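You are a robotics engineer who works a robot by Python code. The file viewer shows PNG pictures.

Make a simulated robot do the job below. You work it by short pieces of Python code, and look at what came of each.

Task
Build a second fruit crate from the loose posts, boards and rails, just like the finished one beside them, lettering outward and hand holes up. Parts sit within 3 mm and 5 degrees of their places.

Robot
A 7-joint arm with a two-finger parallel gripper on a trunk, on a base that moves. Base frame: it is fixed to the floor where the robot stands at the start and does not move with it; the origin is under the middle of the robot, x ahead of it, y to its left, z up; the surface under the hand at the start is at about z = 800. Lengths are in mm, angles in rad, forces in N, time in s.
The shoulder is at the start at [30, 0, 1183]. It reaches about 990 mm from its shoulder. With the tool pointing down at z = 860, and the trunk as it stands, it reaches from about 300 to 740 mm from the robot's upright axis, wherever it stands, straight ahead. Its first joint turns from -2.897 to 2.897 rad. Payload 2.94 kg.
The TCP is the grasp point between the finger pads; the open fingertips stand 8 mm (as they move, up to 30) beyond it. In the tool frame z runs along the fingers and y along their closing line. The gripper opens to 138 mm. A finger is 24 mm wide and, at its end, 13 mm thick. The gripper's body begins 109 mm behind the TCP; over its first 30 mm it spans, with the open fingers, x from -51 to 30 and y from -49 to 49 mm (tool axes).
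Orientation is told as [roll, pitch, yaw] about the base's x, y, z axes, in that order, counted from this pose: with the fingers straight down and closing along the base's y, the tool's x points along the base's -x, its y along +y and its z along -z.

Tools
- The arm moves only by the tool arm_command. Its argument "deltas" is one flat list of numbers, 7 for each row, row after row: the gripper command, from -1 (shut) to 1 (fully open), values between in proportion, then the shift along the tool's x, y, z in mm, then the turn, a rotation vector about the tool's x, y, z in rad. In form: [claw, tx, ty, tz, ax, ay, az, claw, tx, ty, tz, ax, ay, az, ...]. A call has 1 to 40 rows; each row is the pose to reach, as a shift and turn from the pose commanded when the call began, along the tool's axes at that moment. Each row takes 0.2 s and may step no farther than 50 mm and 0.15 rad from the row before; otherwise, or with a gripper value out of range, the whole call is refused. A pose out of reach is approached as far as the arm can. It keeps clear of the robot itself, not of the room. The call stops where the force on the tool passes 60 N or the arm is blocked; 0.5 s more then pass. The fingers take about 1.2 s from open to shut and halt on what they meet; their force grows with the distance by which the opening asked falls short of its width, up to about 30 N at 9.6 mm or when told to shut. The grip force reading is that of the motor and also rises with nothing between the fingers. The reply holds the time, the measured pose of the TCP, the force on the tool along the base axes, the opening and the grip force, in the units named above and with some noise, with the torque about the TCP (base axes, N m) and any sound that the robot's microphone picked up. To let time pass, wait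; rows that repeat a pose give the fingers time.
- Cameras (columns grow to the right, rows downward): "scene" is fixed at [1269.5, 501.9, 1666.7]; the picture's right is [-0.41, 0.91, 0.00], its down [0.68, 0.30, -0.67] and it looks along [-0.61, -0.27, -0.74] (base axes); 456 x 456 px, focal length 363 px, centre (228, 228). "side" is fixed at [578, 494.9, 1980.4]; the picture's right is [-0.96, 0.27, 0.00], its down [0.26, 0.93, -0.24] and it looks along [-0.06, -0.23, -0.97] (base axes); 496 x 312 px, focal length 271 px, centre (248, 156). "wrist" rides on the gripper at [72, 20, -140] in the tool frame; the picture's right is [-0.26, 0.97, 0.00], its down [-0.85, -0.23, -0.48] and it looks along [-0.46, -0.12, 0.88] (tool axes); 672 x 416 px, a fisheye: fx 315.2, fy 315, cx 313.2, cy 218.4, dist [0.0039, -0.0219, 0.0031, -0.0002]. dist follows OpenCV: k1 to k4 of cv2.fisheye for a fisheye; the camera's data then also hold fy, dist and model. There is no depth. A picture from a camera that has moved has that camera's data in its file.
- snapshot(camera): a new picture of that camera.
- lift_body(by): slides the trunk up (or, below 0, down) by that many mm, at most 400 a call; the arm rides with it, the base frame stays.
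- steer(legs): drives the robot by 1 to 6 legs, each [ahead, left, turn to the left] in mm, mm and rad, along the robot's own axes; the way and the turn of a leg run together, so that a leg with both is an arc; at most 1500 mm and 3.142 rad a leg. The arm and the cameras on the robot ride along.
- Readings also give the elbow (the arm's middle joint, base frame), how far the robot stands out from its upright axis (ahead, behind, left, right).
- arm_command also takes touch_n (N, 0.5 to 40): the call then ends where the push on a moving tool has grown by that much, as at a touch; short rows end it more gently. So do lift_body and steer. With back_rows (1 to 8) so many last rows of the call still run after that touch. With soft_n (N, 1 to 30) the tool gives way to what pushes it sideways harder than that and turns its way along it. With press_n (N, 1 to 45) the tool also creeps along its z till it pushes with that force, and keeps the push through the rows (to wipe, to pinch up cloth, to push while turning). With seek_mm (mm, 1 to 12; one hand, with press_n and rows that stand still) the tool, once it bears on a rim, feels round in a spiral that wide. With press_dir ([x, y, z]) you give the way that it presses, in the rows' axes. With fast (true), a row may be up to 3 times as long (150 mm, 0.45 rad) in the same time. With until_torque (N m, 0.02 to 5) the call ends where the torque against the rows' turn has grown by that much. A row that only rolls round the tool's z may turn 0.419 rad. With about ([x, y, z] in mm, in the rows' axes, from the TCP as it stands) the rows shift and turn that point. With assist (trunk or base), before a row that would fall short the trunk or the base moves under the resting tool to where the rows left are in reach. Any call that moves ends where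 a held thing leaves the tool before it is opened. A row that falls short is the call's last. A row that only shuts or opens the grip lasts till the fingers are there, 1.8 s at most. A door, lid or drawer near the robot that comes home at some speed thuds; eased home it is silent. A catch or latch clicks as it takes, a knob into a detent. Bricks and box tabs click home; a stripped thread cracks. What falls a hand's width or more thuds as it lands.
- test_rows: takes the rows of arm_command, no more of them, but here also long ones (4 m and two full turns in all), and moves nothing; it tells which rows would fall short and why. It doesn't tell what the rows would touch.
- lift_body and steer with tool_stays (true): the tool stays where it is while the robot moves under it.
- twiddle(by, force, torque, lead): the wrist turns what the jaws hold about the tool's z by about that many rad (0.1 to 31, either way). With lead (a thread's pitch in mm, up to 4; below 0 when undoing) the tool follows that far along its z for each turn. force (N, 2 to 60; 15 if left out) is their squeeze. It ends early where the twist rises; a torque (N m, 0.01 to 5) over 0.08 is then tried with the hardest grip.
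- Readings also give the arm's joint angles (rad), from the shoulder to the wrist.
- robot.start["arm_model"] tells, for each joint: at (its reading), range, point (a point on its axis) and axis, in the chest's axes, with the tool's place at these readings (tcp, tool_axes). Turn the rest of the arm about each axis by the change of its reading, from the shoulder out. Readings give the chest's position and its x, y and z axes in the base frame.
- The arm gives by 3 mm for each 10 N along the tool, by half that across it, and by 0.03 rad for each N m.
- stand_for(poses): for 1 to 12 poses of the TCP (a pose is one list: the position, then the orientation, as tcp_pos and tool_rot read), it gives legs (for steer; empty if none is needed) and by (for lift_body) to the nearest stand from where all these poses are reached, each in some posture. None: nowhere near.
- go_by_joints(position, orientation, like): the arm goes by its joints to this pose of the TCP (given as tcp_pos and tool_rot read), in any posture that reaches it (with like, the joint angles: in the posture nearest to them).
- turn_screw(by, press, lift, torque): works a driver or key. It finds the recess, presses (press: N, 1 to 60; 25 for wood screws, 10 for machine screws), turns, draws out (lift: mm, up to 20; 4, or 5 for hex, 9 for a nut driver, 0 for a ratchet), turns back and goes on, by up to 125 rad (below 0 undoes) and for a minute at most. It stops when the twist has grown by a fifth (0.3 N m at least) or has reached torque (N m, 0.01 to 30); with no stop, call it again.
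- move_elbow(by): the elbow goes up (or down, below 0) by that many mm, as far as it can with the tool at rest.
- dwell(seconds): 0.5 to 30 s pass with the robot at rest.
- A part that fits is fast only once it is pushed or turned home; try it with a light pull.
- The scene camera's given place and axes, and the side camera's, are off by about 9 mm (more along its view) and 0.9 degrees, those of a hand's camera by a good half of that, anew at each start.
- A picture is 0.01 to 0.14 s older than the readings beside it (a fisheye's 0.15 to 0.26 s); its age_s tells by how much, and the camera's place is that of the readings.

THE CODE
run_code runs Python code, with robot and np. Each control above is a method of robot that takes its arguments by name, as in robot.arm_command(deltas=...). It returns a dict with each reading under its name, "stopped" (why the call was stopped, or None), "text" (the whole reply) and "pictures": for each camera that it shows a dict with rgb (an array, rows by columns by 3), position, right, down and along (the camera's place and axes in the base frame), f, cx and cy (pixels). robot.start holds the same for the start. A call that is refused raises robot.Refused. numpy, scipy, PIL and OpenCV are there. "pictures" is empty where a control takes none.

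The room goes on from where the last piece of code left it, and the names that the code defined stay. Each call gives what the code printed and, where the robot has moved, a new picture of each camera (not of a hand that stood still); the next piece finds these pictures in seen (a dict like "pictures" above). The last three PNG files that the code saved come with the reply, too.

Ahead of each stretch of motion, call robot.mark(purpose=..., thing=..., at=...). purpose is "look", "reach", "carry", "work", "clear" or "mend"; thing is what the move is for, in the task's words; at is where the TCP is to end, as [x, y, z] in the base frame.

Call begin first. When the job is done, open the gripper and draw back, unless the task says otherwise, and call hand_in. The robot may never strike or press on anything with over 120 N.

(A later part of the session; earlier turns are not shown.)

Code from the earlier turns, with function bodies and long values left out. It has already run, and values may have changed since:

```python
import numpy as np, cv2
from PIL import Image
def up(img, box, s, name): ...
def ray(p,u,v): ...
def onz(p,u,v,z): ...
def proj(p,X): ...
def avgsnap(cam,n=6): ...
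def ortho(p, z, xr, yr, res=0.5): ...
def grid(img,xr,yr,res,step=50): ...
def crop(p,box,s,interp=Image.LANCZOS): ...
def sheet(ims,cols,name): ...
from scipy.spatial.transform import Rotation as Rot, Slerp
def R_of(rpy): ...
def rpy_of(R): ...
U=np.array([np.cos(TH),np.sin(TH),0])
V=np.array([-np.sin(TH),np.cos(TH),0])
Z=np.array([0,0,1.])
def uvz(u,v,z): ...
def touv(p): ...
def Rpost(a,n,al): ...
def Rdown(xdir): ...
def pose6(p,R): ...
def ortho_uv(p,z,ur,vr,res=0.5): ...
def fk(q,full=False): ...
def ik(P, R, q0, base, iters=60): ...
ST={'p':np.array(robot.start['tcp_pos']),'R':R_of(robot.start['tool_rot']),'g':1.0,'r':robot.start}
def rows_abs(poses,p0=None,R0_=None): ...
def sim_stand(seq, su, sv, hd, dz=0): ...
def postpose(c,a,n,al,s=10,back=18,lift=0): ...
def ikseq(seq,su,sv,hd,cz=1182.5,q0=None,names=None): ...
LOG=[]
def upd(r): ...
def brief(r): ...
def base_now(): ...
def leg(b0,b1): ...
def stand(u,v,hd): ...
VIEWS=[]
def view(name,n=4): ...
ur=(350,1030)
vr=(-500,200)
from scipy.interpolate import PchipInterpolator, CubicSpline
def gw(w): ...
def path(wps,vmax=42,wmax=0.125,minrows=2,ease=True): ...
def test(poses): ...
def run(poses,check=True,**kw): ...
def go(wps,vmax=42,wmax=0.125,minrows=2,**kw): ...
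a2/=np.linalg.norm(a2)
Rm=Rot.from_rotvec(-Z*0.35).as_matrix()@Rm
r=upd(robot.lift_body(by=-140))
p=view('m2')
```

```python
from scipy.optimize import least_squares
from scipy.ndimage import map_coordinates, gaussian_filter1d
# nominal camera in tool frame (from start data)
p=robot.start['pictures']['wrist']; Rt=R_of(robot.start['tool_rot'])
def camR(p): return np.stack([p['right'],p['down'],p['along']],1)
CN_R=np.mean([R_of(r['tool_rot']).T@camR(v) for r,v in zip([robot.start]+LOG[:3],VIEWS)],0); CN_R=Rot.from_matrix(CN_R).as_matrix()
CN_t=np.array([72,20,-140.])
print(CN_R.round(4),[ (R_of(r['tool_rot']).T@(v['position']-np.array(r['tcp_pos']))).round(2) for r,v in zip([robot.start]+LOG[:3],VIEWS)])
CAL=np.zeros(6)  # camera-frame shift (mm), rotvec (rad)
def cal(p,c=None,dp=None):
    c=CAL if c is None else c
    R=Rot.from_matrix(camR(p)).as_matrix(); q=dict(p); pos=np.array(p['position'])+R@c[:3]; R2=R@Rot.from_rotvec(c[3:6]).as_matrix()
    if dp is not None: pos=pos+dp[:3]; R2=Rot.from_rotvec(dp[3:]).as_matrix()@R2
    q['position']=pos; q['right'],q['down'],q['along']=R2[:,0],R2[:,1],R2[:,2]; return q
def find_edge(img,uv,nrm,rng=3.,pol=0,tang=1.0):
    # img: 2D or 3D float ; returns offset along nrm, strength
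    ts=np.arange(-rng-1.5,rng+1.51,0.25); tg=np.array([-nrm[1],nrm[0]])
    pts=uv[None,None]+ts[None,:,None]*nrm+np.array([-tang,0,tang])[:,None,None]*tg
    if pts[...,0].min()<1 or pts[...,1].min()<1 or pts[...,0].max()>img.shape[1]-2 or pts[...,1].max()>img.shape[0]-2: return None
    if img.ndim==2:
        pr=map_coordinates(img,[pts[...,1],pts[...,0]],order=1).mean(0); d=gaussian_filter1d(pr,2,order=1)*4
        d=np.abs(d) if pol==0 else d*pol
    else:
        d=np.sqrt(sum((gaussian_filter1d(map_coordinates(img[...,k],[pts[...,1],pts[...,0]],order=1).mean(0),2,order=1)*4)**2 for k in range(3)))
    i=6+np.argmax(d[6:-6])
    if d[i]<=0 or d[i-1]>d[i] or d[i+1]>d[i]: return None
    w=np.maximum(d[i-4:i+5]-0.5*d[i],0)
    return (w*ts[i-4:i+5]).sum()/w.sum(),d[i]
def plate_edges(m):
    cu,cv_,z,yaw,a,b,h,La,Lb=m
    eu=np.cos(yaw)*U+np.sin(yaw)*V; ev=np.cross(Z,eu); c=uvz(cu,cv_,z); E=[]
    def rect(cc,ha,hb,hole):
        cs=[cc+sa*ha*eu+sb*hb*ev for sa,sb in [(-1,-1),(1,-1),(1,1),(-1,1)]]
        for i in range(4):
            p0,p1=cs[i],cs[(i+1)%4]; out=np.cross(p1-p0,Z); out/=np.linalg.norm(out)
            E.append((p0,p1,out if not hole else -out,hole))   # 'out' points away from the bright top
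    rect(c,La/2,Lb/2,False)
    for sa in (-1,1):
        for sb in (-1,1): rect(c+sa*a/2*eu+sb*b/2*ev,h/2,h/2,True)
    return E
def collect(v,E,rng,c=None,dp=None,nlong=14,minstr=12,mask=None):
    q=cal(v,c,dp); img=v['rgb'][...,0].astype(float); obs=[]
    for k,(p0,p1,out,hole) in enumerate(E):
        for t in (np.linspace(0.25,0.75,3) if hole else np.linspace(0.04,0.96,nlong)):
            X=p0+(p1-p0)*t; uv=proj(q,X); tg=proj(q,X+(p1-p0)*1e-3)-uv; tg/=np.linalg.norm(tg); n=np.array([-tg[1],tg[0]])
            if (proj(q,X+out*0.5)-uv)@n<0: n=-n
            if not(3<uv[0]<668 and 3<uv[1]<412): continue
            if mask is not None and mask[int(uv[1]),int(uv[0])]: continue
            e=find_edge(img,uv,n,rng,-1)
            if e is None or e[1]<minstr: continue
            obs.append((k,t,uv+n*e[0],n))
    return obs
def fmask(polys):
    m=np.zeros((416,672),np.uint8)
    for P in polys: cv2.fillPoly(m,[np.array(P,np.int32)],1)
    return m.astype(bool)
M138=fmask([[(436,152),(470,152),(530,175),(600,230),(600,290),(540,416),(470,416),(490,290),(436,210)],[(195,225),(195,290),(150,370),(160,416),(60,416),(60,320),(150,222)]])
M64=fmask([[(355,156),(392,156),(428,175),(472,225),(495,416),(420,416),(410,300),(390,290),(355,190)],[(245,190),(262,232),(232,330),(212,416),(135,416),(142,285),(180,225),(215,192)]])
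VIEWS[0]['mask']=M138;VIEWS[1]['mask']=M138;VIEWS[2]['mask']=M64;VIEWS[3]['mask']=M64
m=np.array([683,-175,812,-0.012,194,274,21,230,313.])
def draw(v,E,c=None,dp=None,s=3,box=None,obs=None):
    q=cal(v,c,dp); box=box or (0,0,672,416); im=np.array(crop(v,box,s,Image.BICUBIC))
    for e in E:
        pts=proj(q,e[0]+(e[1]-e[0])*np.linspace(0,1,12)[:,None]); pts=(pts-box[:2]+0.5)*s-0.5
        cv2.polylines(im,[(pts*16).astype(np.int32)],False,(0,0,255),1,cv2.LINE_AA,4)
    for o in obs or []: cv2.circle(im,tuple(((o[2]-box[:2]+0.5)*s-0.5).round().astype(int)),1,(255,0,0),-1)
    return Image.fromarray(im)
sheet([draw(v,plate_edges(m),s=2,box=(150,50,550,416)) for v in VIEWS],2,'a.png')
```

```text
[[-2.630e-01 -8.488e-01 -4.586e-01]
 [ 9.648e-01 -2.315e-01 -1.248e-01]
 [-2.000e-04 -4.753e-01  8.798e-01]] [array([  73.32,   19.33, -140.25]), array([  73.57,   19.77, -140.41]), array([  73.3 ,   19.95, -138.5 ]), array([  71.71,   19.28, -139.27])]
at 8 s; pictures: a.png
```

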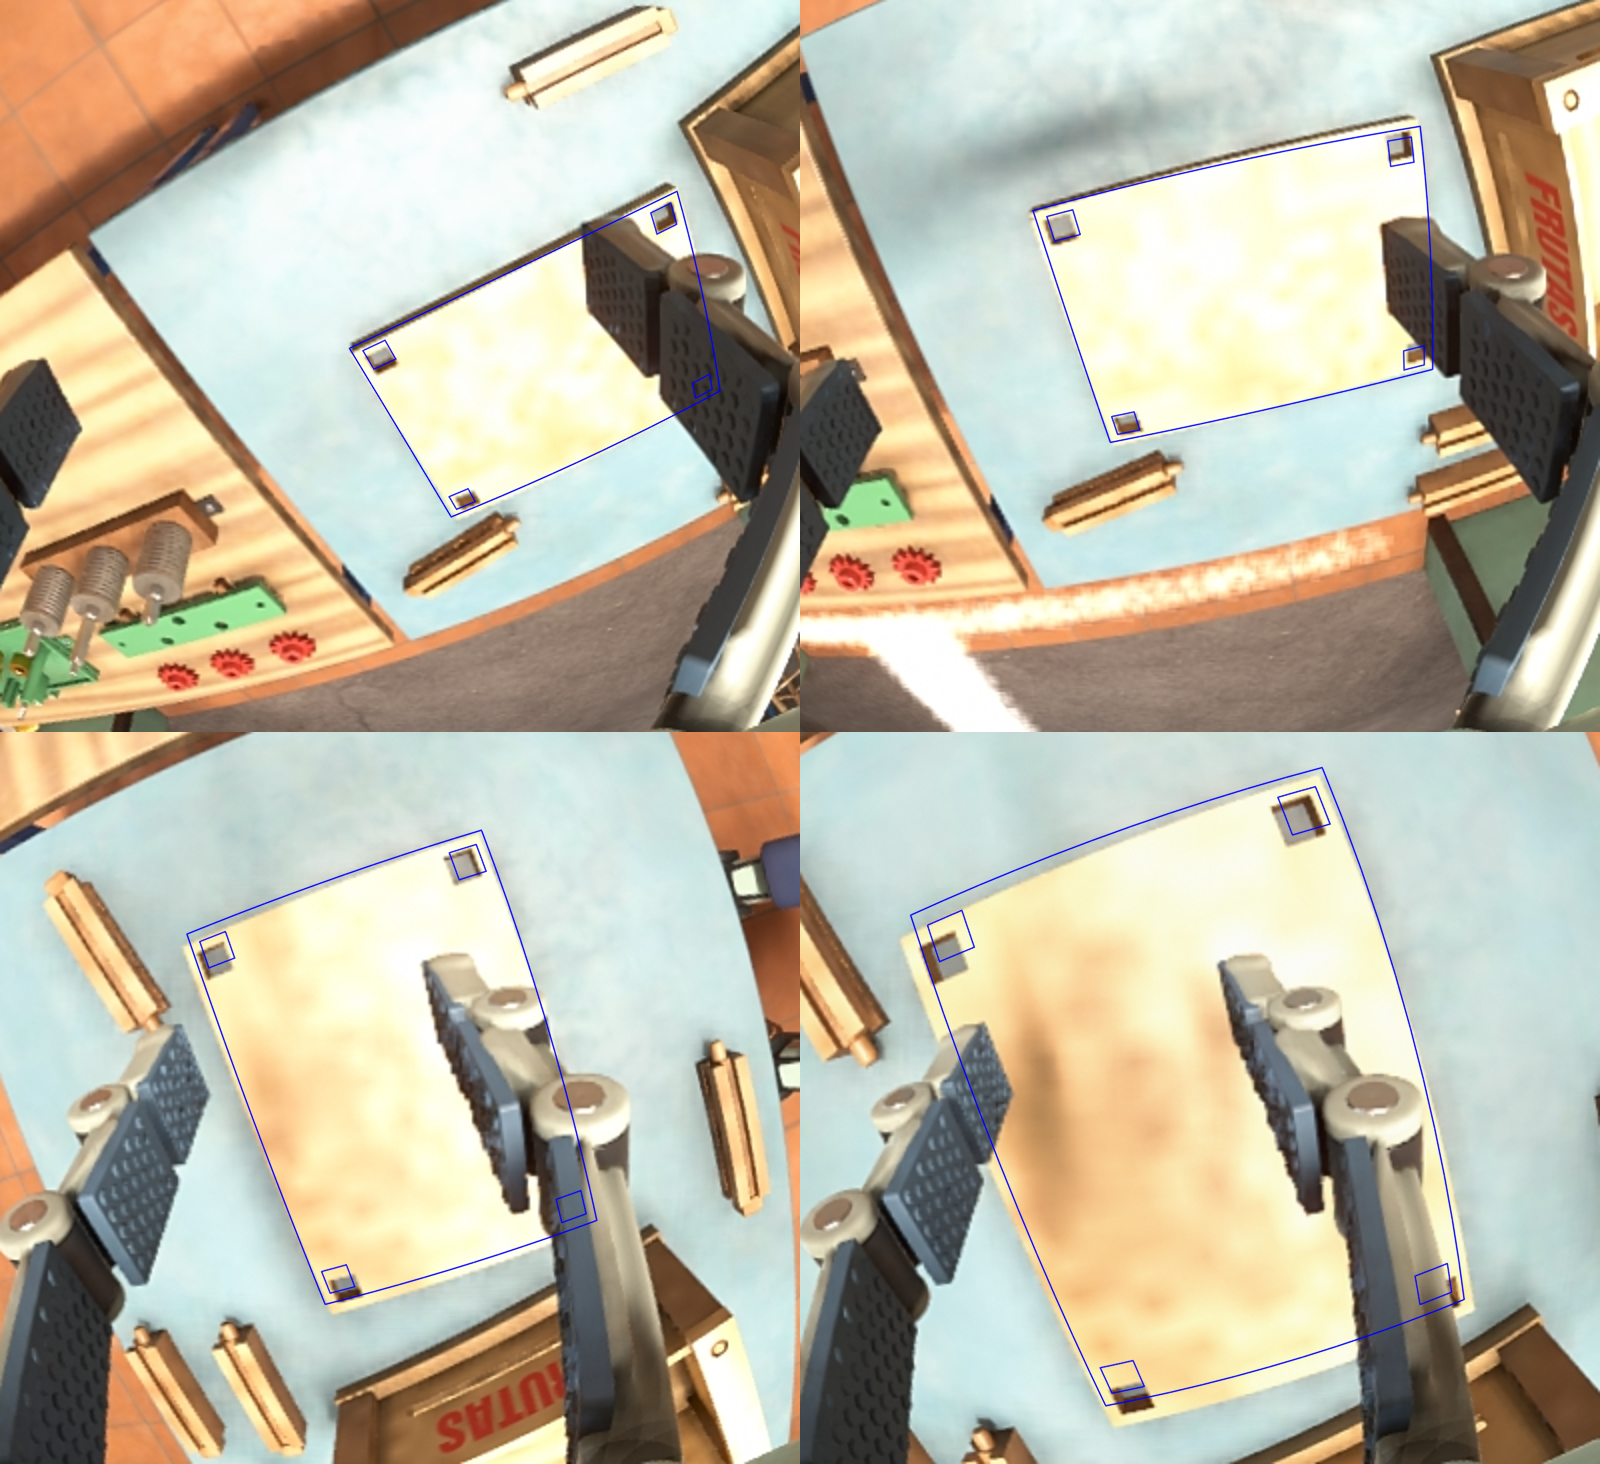

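```python
ps=[robot.snapshot(camera='wrist') for _ in range(8)]
print(ps[0].keys())
print(np.array([q['pictures']['wrist']['position'] for q in ps]))
print(np.array([q['pictures']['wrist']['along'] for q in ps]))
print([np.abs(q['pictures']['wrist']['rgb'].astype(float)-ps[0]['pictures']['wrist']['rgb']).mean().round(2) for q in ps])
print(LOG[-1]['pictures'].keys(), seen['wrist']['position'])
print(robot.start['pictures']['wrist']['position'],VIEWS[0]['position'])
for r in [robot.start]+LOG:
    q=np.array(r['joint angles']); P,R=fk(q); ca=np.array(r['chest axes']).T
    print((np.array(r['chest position'])+ca@P-np.array(r['tcp_pos'])).round(2))
```

```text
dict_keys(['stopped', 'text', 'taken', 'pictures'])
[[ 711.4  -83.5 1127.4]
 [ 711.4  -83.5 1127.4]
 [ 711.4  -83.5 1127.4]
 [ 711.4  -83.5 1127.4]
 [ 711.4  -83.5 1127.4]
 [ 711.4  -83.5 1127.4]
 [ 711.4  -83.5 1127.4]
 [ 711.4  -83.5 1127.4]]
[[ 0.1057  0.1473 -0.9834]
 [ 0.1057  0.1473 -0.9834]
 [ 0.1057  0.1473 -0.9834]
 [ 0.1057  0.1473 -0.9834]
 [ 0.1057  0.1473 -0.9834]
 [ 0.1057  0.1473 -0.9834]
 [ 0.1057  0.1473 -0.9834]
 [ 0.1057  0.1473 -0.9834]]
[np.float64(0.0), np.float64(5.79), np.float64(2.37), np.float64(4.21), np.float64(5.43), np.float64(6.47), np.float64(3.76), np.float64(14.82)]
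dict_keys([]) [ 711.4  -83.5 1127.4]
[ 371.9 -132.7 1277.7] [ 371.9 -132.7 1277.7]
[0.55 0.25 0.56]
[0.56 0.12 1.9 ]
[0.05 0.14 0.67]
[ 0.12  1.12 -1.89]
at 8 s; pictures: none, as the robot has not moved
```

```python
def resid_obs(q,E,obs):
    if not obs: return np.zeros(0)
    X=np.array([E[k][0]+(E[k][1]-E[k][0])*t for k,t,_,_ in obs]); uv=proj(q,X)
    return ((uv-np.array([o[2] for o in obs]))*np.array([o[3] for o in obs])).sum(1)
# coarse: manual hole centres
man={0:{(-1,-1):(340.5,229),(1,-1):(383.5,300),(-1,1):(482,157.5)},
1:{(-1,-1):(280,163.5),(1,-1):(313.5,262),(-1,1):(449.5,122.5)},
2:{(-1,-1):(380.5,117),(1,-1):(256,163.5),(1,1):(322,328)},
3:{(-1,-1):(398.5,94),(1,-1):(221.5,162.5),(1,1):(316,382)}}
def holepos(m,sa,sb):
    eu=np.cos(m[3])*U+np.sin(m[3])*V; ev=np.cross(Z,eu); return uvz(*m[:3])+sa*m[4]/2*eu+sb*m[5]/2*ev
def f0(x):
    mm=np.r_[x[:6],21,230,313]; c=x[6:12]; r=[]
    for i,d in man.items():
        q=cal(VIEWS[i],c)
        for (sa,sb),uv in d.items(): r+=list(proj(q,holepos(mm,sa,sb))-uv)
    return np.r_[np.array(r)/0.5,c[:3]/4,c[3:]/0.008]
s=least_squares(f0,np.r_[m[:6],np.zeros(6)],x_scale=[1,1,1,.003,1,1,1,1,1,.003,.003,.003]); print(s.x.round(4),np.abs(s.fun).max())
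m=np.r_[s.x[:6],21,s.x[4]+36,s.x[5]+38]; CAL=s.x[6:12].copy()
def fitplate(views,m,c,rngs=(3,2,1.5),sp=0.3,sr=0.0006):
    n=len(views); x=np.r_[m,c,0.,np.zeros(6*n)]
    for rng in rngs:
        E=plate_edges(x[:9]); OB=[collect(v,E,rng,x[9:15],x[16+6*i:22+6*i],mask=v.get('mask')) for i,v in enumerate(views)]
        def f(x):
            E=plate_edges(x[:9]); r=[]
            for i,v in enumerate(views): r.append((resid_obs(cal(v,x[9:15],x[16+6*i:22+6*i]),E,OB[i])+x[15])/0.25)
            d=x[16:].reshape(-1,6)
            return np.r_[np.concatenate(r),x[9:12]/4,x[12:15]/0.008,x[15]/0.3,(d[:,:3]/sp).ravel(),(d[:,3:]/sr).ravel()]
        s=least_squares(f,x,loss='soft_l1',x_scale='jac'); x=s.x
    nobs=sum(len(o) for o in OB); sd=np.sqrt(np.diag(np.linalg.inv(s.jac.T@s.jac)))
    print('n',nobs,'rms px',np.sqrt(np.mean(s.fun[:nobs]**2))*0.25,'med',np.median(np.abs(s.fun[:nobs]))*0.25)
    print('plate',x[:9].round(3),'\n sd',sd[:9].round(3)); print('cal',x[9:15].round(4),'\n sd',sd[9:15].round(4),'bias',x[15].round(2)); print(x[16:].reshape(-1,6).round(4))
    return x,OB
np.set_printoptions(suppress=True,linewidth=170)
x,OB=fitplate(VIEWS,m,CAL); m=x[:9]; CAL=x[9:15]
sheet([draw(v,plate_edges(m),s=2,box=(150,50,550,416),obs=OB[i]) for i,v in enumerate(VIEWS)],2,'a.png')
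```

```text
[ 6.777366e+02 -1.679041e+02  8.256843e+02  1.070000e-02  1.867051e+02
  2.674714e+02  5.937900e+00 -4.232600e+00  2.278700e+00 -8.900000e-03
  3.800000e-03  5.400000e-03] 2.9633010774920763
n 301 rms px 0.11067349236344663 med 0.0678290323179786
plate [ 677.041 -168.702  824.864    0.008  186.177  266.54    21.851  223.066  303.36 ] 
 sd [1.172 1.39  6.005 0.005 0.553 0.738 0.23  0.709 0.892]
cal [ 7.6754 -1.4954  3.9204 -0.0002 -0.0003  0.0071] 
 sd [1.4149 1.8166 5.7344 0.0009 0.002  0.0048] bias 0.5
[[-0.2505 -0.2133 -0.0461 -0.0006  0.0003  0.0002]
 [ 0.4848  0.2582 -0.277   0.0006 -0.0001 -0.0001]
 [ 0.195   0.6462  0.2114  0.0015 -0.0004  0.0004]
 [-0.3446 -1.4745  0.0789 -0.0009  0.0004 -0.0006]]
at 8 s; pictures: a.png
```

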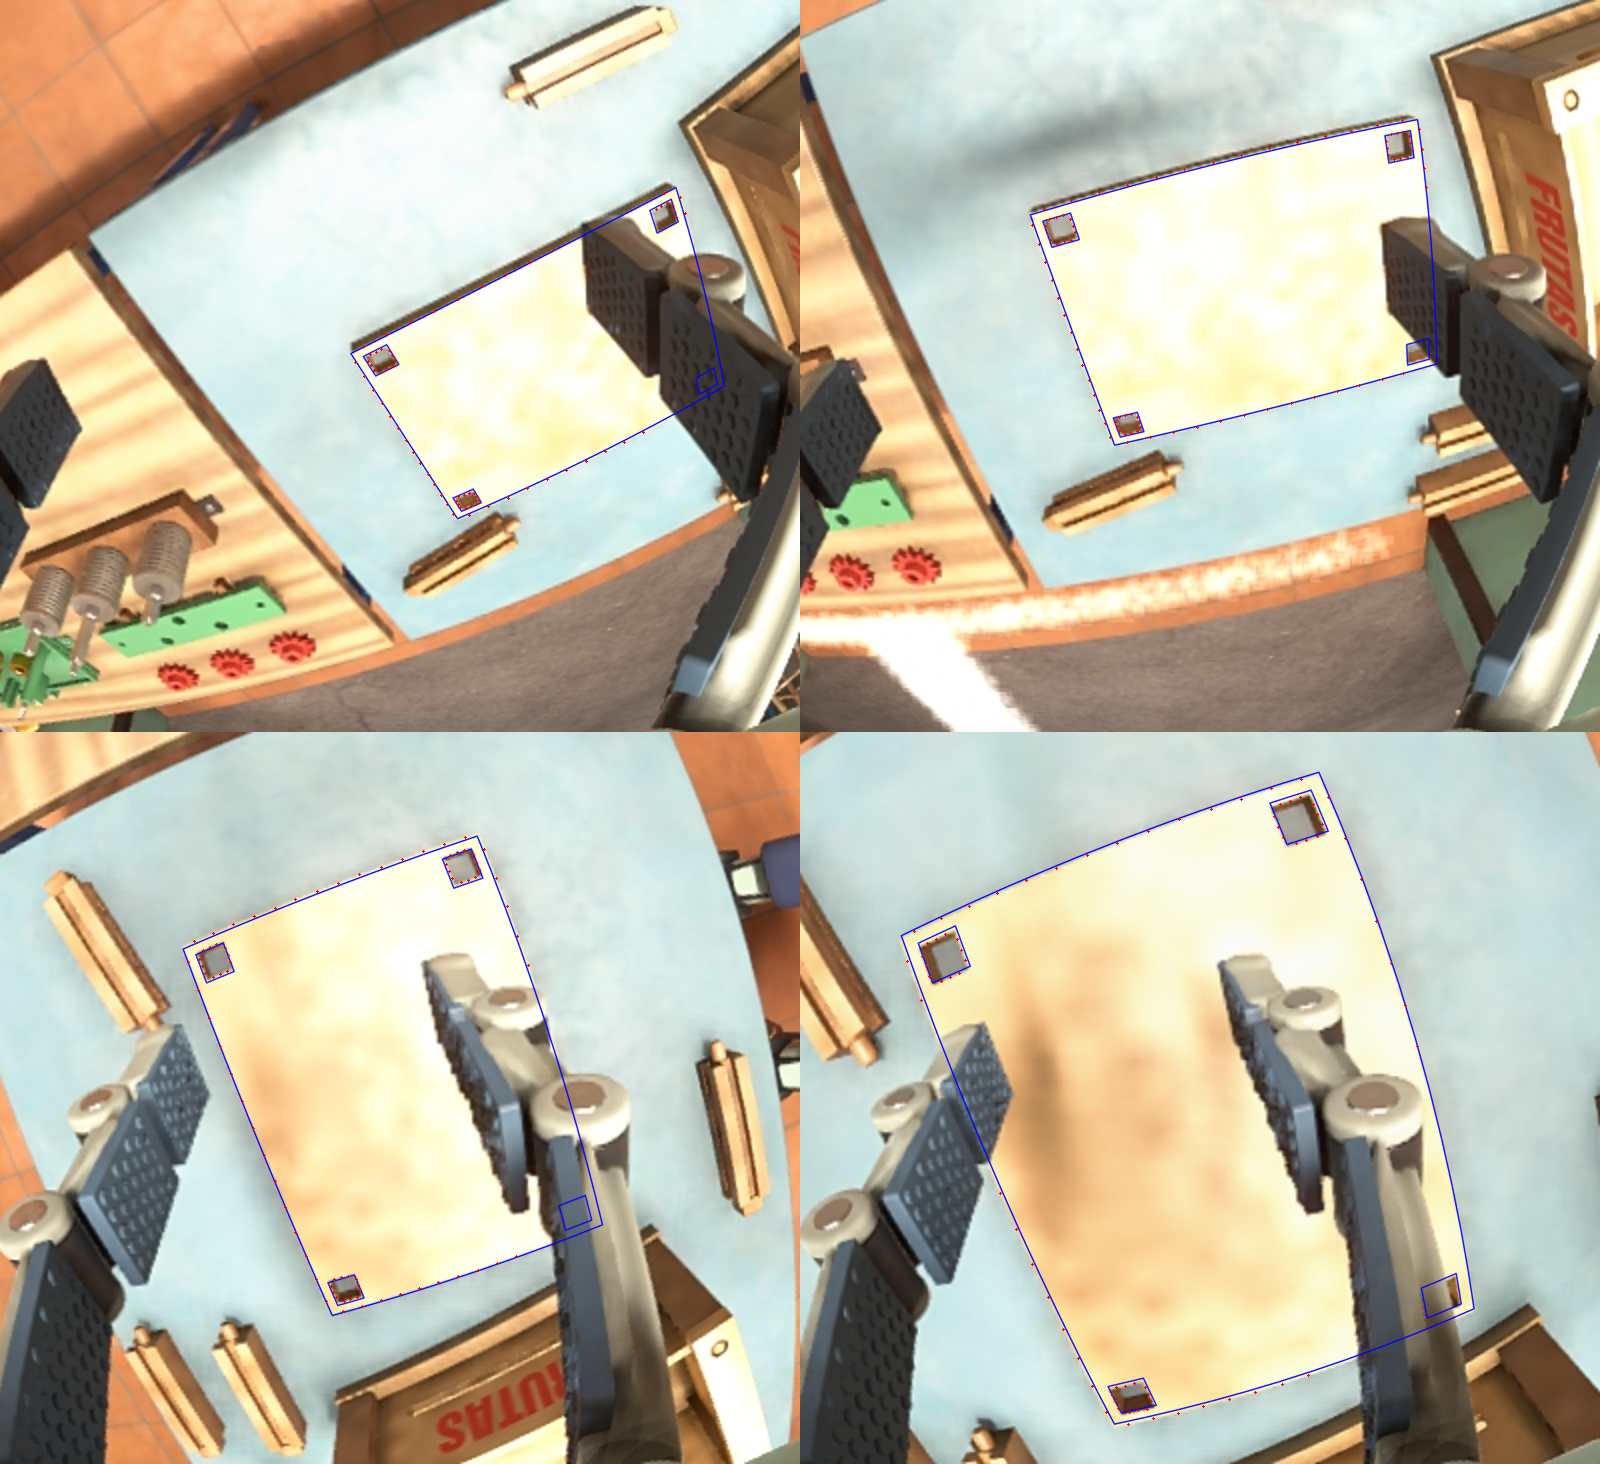

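```python
for i in range(2):
    r=upd(robot.dwell(seconds=0.5)); q=robot.snapshot(camera='wrist')['pictures']['wrist']
    print(r['t'],r['tcp_pos'],r['tool_rot'],r['chest position'],r['joint angles'],q['position'],q['along'],q['right'],q['age_s'])
p=view('m2b'); p['mask']=M64
def fit1(v,E,c):
    dp=np.zeros(6)
    for rng in (3,1.5):
        ob=collect(v,E,rng,c,dp,mask=v.get('mask'))
        dp=least_squares(lambda d:resid_obs(cal(v,c,d),E,ob)+0.5,dp,loss='soft_l1',f_scale=0.25,x_scale='jac').x
    q=cal(v,c,dp); return q['position'].round(2),q['along'].round(4),dp.round(4)
for v in VIEWS[-2:]: print(v['position'],fit1(v,plate_edges(m),CAL))
```

```text
8.2 [727.8, -60.7, 971.0] [-0.001, 0.35, 1.715] [98.3, -69.4, 1041.4] [0.225, 0.682, 0.232, 1.216, -0.515, 1.314, -1.363] [ 711.9  -84.7 1126.1] [ 0.105   0.1462 -0.9837] [-0.9905  0.1038 -0.0903] 0.207
8.8 [727.8, -60.6, 971.0] [-0.001, 0.35, 1.715] [98.3, -69.3, 1041.4] [0.225, 0.682, 0.232, 1.216, -0.515, 1.314, -1.363] [ 711.9  -84.7 1126.1] [ 0.105   0.1462 -0.9837] [-0.9905  0.1038 -0.0903] 0.186
[ 711.4  -83.5 1127.4] (array([ 704.09,  -84.89, 1122.79]), array([ 0.1045,  0.146 , -0.9838]), array([ 0.0117, -1.2884,  0.1767, -0.0014,  0.0016, -0.0008]))
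[ 711.9  -84.7 1126.1] (array([ 704.07,  -84.71, 1121.32]), array([ 0.1043,  0.1456, -0.9838]), array([-0.5087,  0.0912,  0.001 , -0.0007,  0.0011, -0.0008]))
at 9 s; pictures: scene, wrist, side
```

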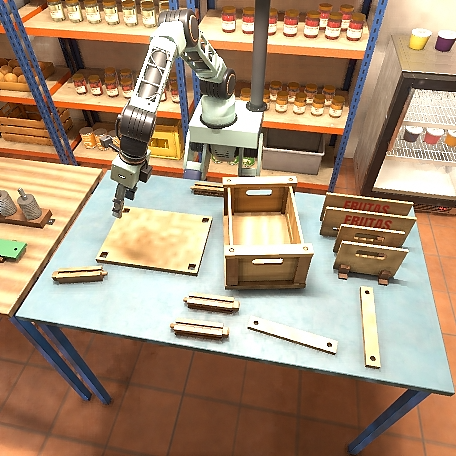

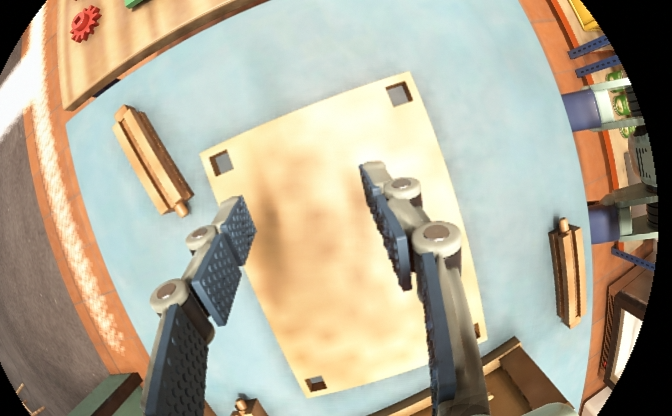

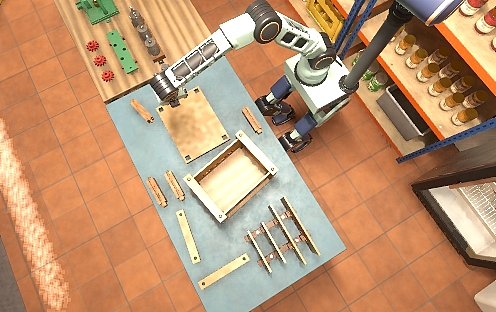

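```python
r=LOG[-1]; v=VIEWS[-1]
print(R_of(r['tool_rot']).T@(v['position']-np.array(r['tcp_pos'])), (R_of(r['tool_rot']).T@camR(v)).round(4))
print(R_of(robot.start['tool_rot']).T@camR(VIEWS[0]))
VIEWS[0]['sp']=0.15;VIEWS[1]['sp']=0.8;VIEWS[2]['sp']=1.0;VIEWS[3]['sp']=1.5;VIEWS[4]['sp']=0.15
def fitplate(views,m,c,rngs=(3,2,1.5),zprior=None):
    n=len(views); x=np.r_[m,c,0.4,np.zeros(6*n)]; sp=np.array([v.get('sp',0.2) for v in views])[:,None]
    for rng in rngs:
        E=plate_edges(x[:9]); OB=[collect(v,E,rng,x[9:15],x[16+6*i:22+6*i],mask=v.get('mask')) for i,v in enumerate(views)]
        def f(x):
            E=plate_edges(x[:9]); r=[]
            for i,v in enumerate(views): r.append((resid_obs(cal(v,x[9:15],x[16+6*i:22+6*i]),E,OB[i])+x[15])/0.2)
            d=x[16:].reshape(-1,6)
            return np.r_[np.concatenate(r),x[9:12]/4,x[12:15]/0.008,(x[15]-.4)/0.3,(d[:,:3]/sp).ravel(),(d[:,3:]/(sp*0.0012)).ravel()]
        s=least_squares(f,x,loss='soft_l1',x_scale='jac'); x=s.x
    nobs=sum(len(o) for o in OB); sd=np.sqrt(np.diag(np.linalg.inv(s.jac.T@s.jac)))
    print('n',nobs,'rms px',np.sqrt(np.mean(s.fun[:nobs]**2))*0.2)
    print('plate',x[:9].round(3),'\n sd',sd[:9].round(3)); print('cal',x[9:15].round(4),'\n sd',sd[9:15].round(4),'bias',x[15].round(2)); print(x[16:].reshape(-1,6).round(4))
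    return x,OB
x,OB=fitplate([VIEWS[i] for i in (0,1,2,4)],m,CAL); m=x[:9]; CAL=x[9:15]
CN_t=R_of(r['tool_rot']).T@(v['position']-np.array(r['tcp_pos']))
def toolcam(c=None):
    p=dict(VIEWS[0]); p['position']=CN_t; p['right'],p['down'],p['along']=CN_R[:,0],CN_R[:,1],CN_R[:,2]; return cal(p,c)
def ony(q,u,v,y):
    d=ray(q,u,v); o=q['position']; return o+d*(y-o[1])/d[1]
def onx(q,u,v,x):
    d=ray(q,u,v); o=q['position']; return o+d*(x-o[0])/d[0]
for c in (np.zeros(6),CAL):
    q=toolcam(c); print('cam',q['position'].round(1))
    print('w64 L tip',ony(q,241.7,196,-32).round(1),ony(q,256,232,-32).round(1),'pad end',ony(q,223,226,-32).round(1),ony(q,243,266,-32).round(1),'R tip',onx(q,359.5,165,12).round(1),'L tip',onx(q,241.7,196,12).round(1))
    print('w138 R tip',ony(q,441,163,69).round(1),ony(q,443.5,205,69).round(1),'L',ony(q,172,229,-69).round(1),ony(q,190,263,-69).round(1))
sheet([crop(VIEWS[4],(100,95,210,225),7),crop(VIEWS[4],(525,205,615,335),7)],2,'a.png')
sheet([crop(VIEWS[4],(175,185,275,285),8),crop(VIEWS[4],(345,150,445,250),8)],2,'b.png')
```

```text
[  73.44098267   19.05993309 -138.32126017] [[-0.2612 -0.8492 -0.459 ]
 [ 0.9653 -0.2298 -0.124 ]
 [-0.0002 -0.4755  0.8797]]
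[[-0.26486364 -0.84809165 -0.45905474]
 [ 0.96433417 -0.23392432 -0.12437863]
 [-0.0019292  -0.47551464  0.8796662 ]]
n 301 rms px 0.11190418795658463
plate [ 677.996 -167.376  826.586    0.015  186.64   267.148   21.715  223.838  304.304] 
 sd [0.75  0.977 4.444 0.005 0.422 0.575 0.186 0.553 0.701]
cal [ 6.6615  0.3267  1.7789 -0.0001  0.0024  0.0013] 
 sd [1.0594 1.4381 4.2984 0.0007 0.0019 0.0047] bias 0.45
[[-0.0137 -0.0199 -0.0069 -0.     -0.      0.0001]
 [ 0.7906  1.1413 -0.3432  0.0011 -0.0001 -0.    ]
 [ 1.1041  1.1183  0.7692  0.001  -0.0007  0.0009]
 [-0.023  -0.0203  0.0043 -0.      0.     -0.0001]]
cam [  73.4   19.1 -138.3]
w64 L tip [ 21.6 -32.    2.7] [  0.2 -32.    2.2] pad end [ 23.9 -32.  -31.4] [  2.4 -32.  -30.2] R tip [12.  29.4 29.8] L tip [ 12.  -41.4  28.7]
w138 R tip [12.4 69.   5.1] [-13.1  69.    7.3] L [ 19.9 -69.  -11.1] [ -1.6 -69.  -11.2]
cam [  70.6   25.2 -136.9]
w64 L tip [ 12.  -32.   22.3] [-12.1 -32.   21.8] pad end [ 14.7 -32.  -16.4] [ -9.5 -32.  -15.1] R tip [12.  35.5 23. ] L tip [ 12.  -32.   22.1]
w138 R tip [ 17.3  69.  -12.2] [ -4.8  69.  -10.3] L [ 13.  -69.   -0.1] [-10.1 -69.   -0.2]
at 9 s; pictures: a.png, b.png
```

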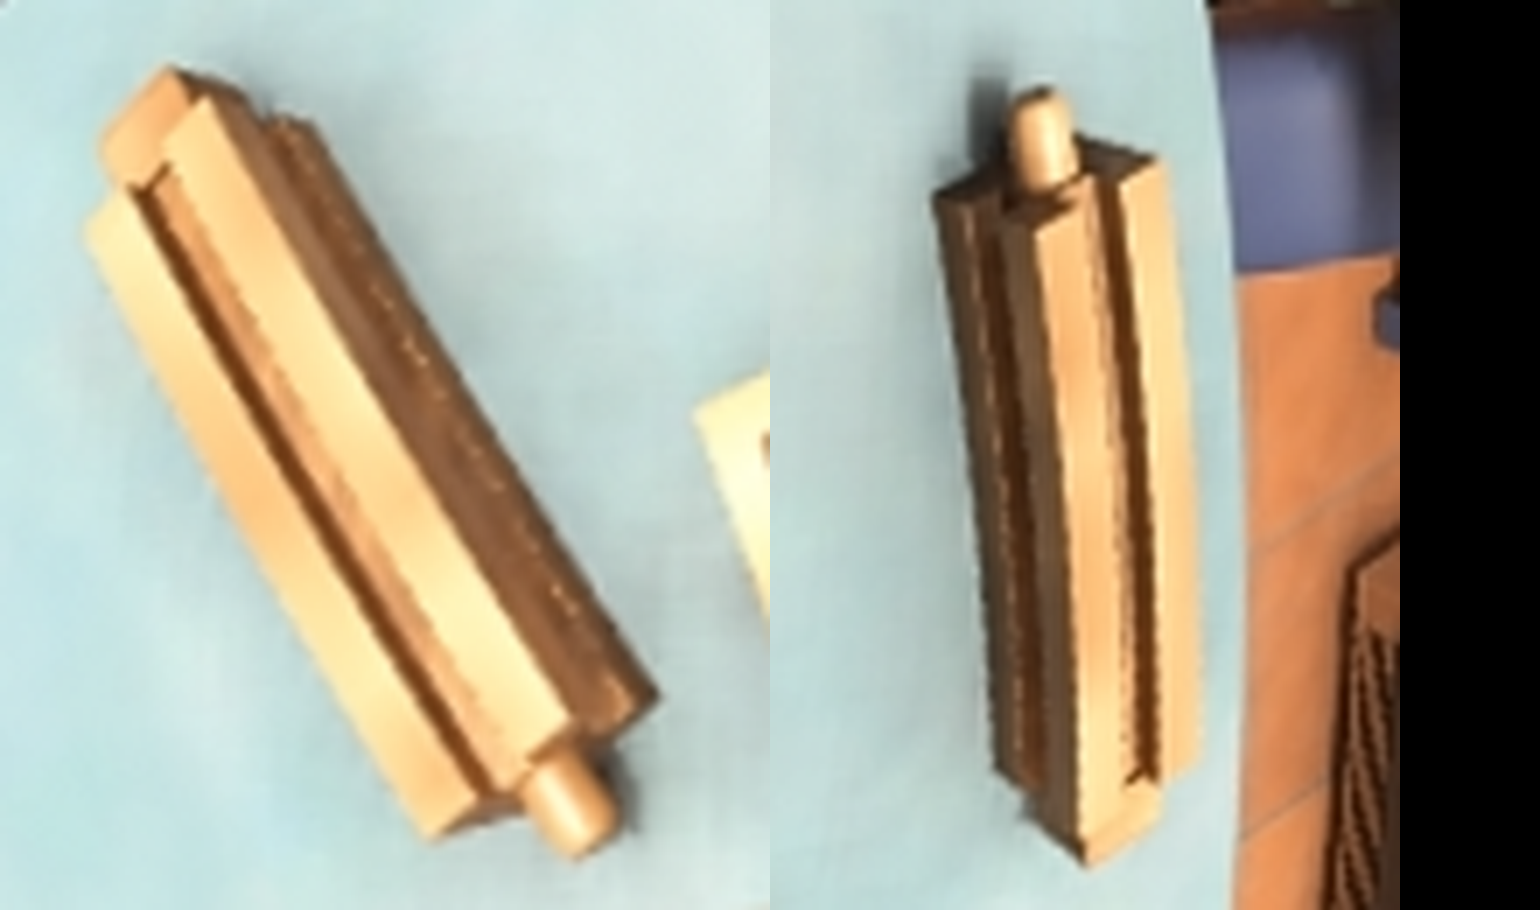

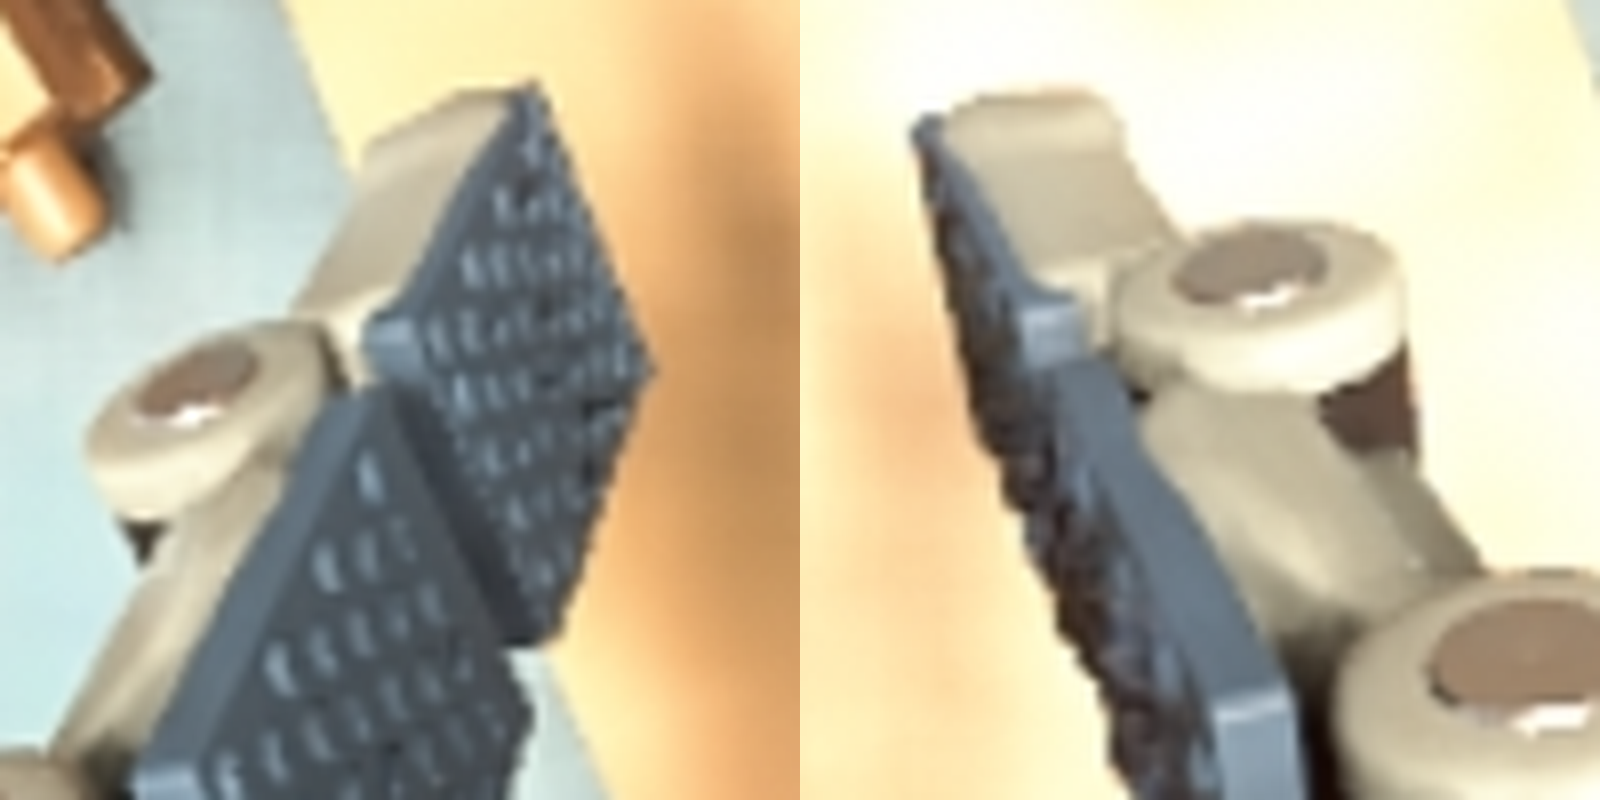

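```python
# post frame: origin at shoulder centre (tenon side), a toward peg, n grooved top, s=n x a grooved side
def post_frame(u,v,z,yaw):
    a=np.cos(yaw)*U+np.sin(yaw)*V; return uvz(u,v,z),a,Z,np.cross(Z,a)
v=VIEWS[4]; q=cal(v)
pk=[((0,1,-1),(111.6,127.1)),((0,1,1),(129.2,108.4)),((1,1,-1),(160.9,214.5)),((1,1,1),(180.9,197.6)),((1,-1,1),(193.8,193.8)),((0,-1,1),(143.8,111.6))]
def f(x):
    o,a,n,s=post_frame(*x[:4]); return np.concatenate([proj(q,o+a*k[0]*x[4]+n*k[1]*x[5]/2+s*k[2]*x[5]/2)-uv for k,uv in pk]+[[(x[2]-x[5]/2-zt)*3]])
for zt in (805,812):
    s=least_squares(f,[875,-400,825,1.8,120,32]); print(zt,s.x.round(2),s.fun.round(1))
# plate thickness from hole walls
for uv in [(214.8,160.9),(221,170)]: pass
sheet([crop(VIEWS[4],(205,145,240,180),20),crop(VIEWS[4],(382,77,417,112),20)],2,'a.png')
E=plate_edges(m)
ims=[]
for box in [(205,145,240,180),(382,77,417,112)]:
    EE=E+[(e[0]-Z*t,e[1]-Z*t) for e in E[4:] for t in (12,)]
    ims.append(draw(VIEWS[4],EE,s=20,box=np.array(box)))
sheet(ims,2,'a.png')
```

```text
805 [ 869.71 -396.21  820.72    1.82  121.62   31.44] [-0.  -0.3 -0.4 -0.1  0.  -0.2 -0.2 -0.5  0.3  0.7  0.4  0.4  0. ]
812 [ 865.2  -393.03  827.38    1.82  118.95   30.75] [-0.  -0.3 -0.4 -0.1  0.  -0.2 -0.2 -0.5  0.3  0.7  0.4  0.4  0. ]
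Traceback (most recent call last):
  File "code17", line 18, in <module>
    ims.append(draw(VIEWS[4],EE,s=20,box=np.array(box)))
               ~~~~^^^^^^^^^^^^^^^^^^^^^^^^^^^^^^^^^^^^
  File "code12", line 63, in draw
    q=cal(v,c,dp); box=box or (0,0,672,416); im=np.array(crop(v,box,s,Image.BICUBIC))
                       ^^^^^^^^^^^^^^^^^^^^
ValueError: The truth value of an array with more than one element is ambiguous. Use a.any() or a.all()
at 9 s; pictures: a.png
```

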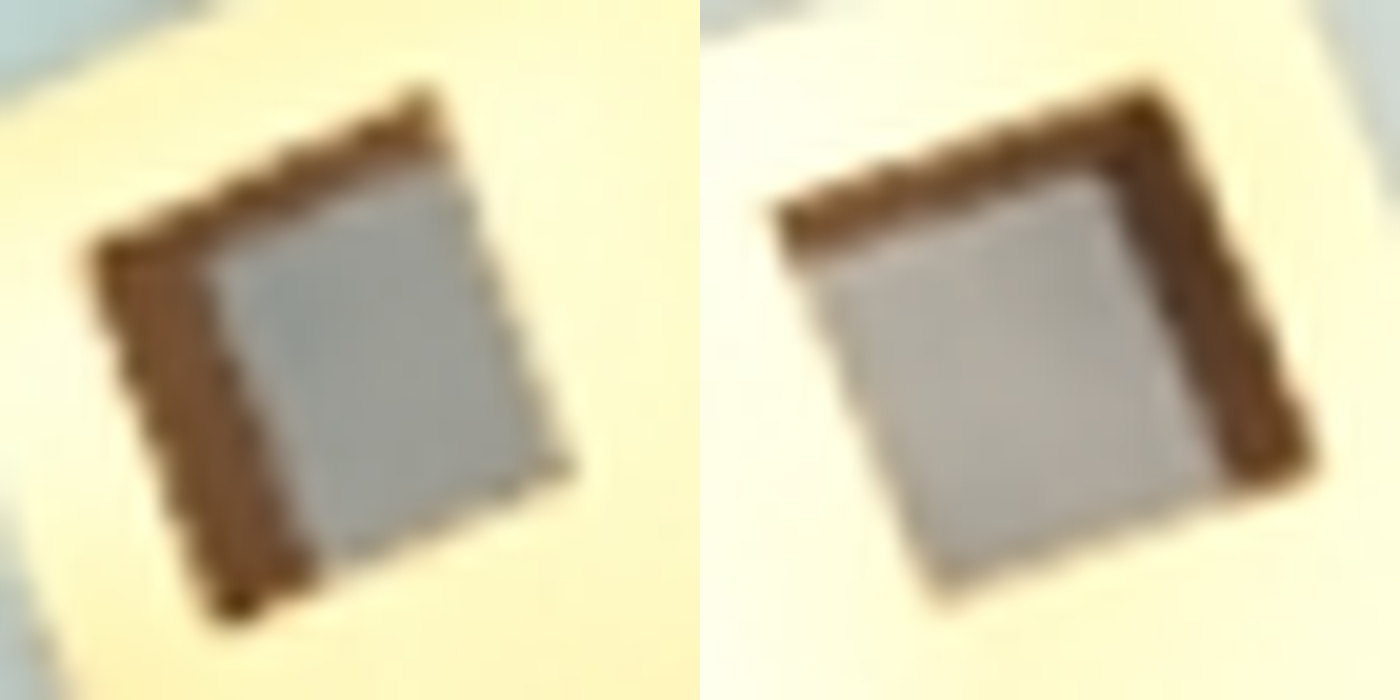

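```python
def go(wps,vmax=42,wmax=0.125,minrows=2,hold=0,**kw):
    ps=path(wps,vmax,wmax,minrows); ps=ps+[ps[-1]]*hold; return run(ps,**kw)
AL=np.radians(55)
o,a,n,s_=post_frame(867,-394,824,1.82)
Rg=Rpost(a,Z,AL); Pg=o+a*75-Rg[:,2]*18+Z*6
print(touv(Pg))
robot.mark(purpose='reach',thing='post at the far right',at=[float(t) for t in Pg])
print(test([(Pg+Z*70,Rg,0),(Pg,Rg,0)]))
go([(Pg+Z*70+a*15,Rg,gw(56))],hold=2)
p=view('pre2')
```

```text
[ 844.86604826 -307.0275563   840.32437585]
every row is in reach
t 10.8 stop None uv [ 840.9 -292.3  911.5] rot [-0.003, 0.959, 2.062] F [0.1, -0.4, -0.5] T [-0.02, -0.01, 0.0] w 56.9 ff 0.1 q [-0.026, 1.129, -0.023, 0.824, -1.025, 1.166, -1.372] chest [  78.5  -91.1 1041.4]
  > mean force: [0.3, -0.21, 0.15]
   err [-0.3   0.19  1.18] [ 0.0016 -0.0011  0.0001] rows 10
at 11 s; pictures: scene, wrist, side
```

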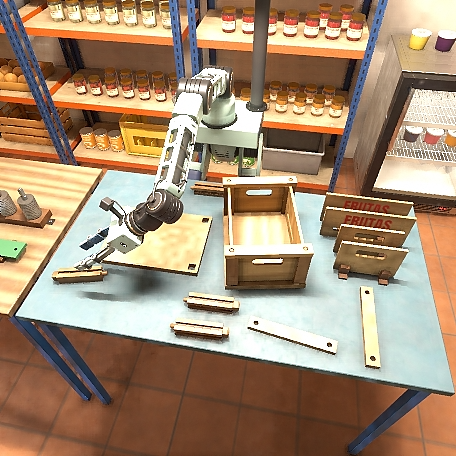

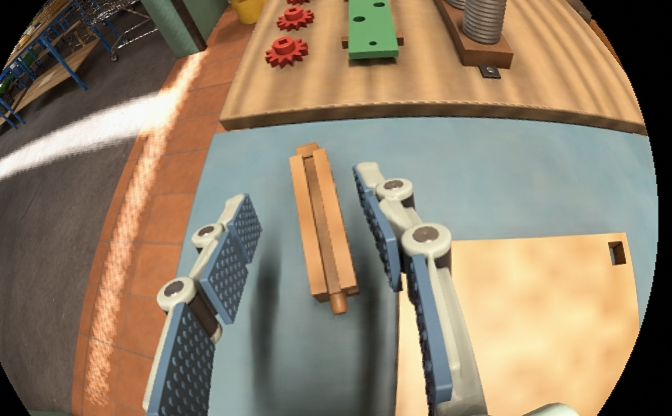

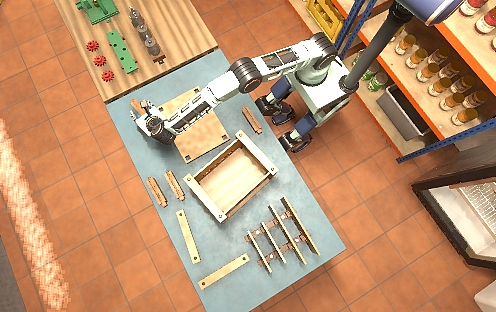

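```python
v=VIEWS[-1]; r=LOG[-1]
print(R_of(r['tool_rot']).T@(v['position']-np.array(r['tcp_pos'])), (R_of(r['tool_rot']).T@camR(v)).round(4))
for r in [robot.start]+LOG:
    q=np.array(r['joint angles']); P,R=fk(q); ca=np.array(r['chest axes']).T
    print((np.array(r['chest position'])+ca@P-np.array(r['tcp_pos'])).round(2))
sheet([crop(v,(275,135,345,205),11),crop(v,(298,250,368,320),11)],2,'a.png')
sheet([crop(avgsnap('scene'),(60,170,200,300),6),crop(avgsnap('side'),(120,70,230,160),8)],2,'b.png')
```

```text
[  70.47168954   19.65501543 -139.36868852] [[-0.2614 -0.8496 -0.4582]
 [ 0.9651 -0.2309 -0.1225]
 [-0.0018 -0.4742  0.8803]]
[0.55 0.25 0.56]
[0.56 0.12 1.9 ]
[0.05 0.14 0.67]
[ 0.12  1.12 -1.89]
[ 0.32 -0.34 -1.25]
[ 0.32 -0.34 -1.25]
[ 0.57 -1.13 -1.67]
at 11 s; pictures: a.png, b.png
```

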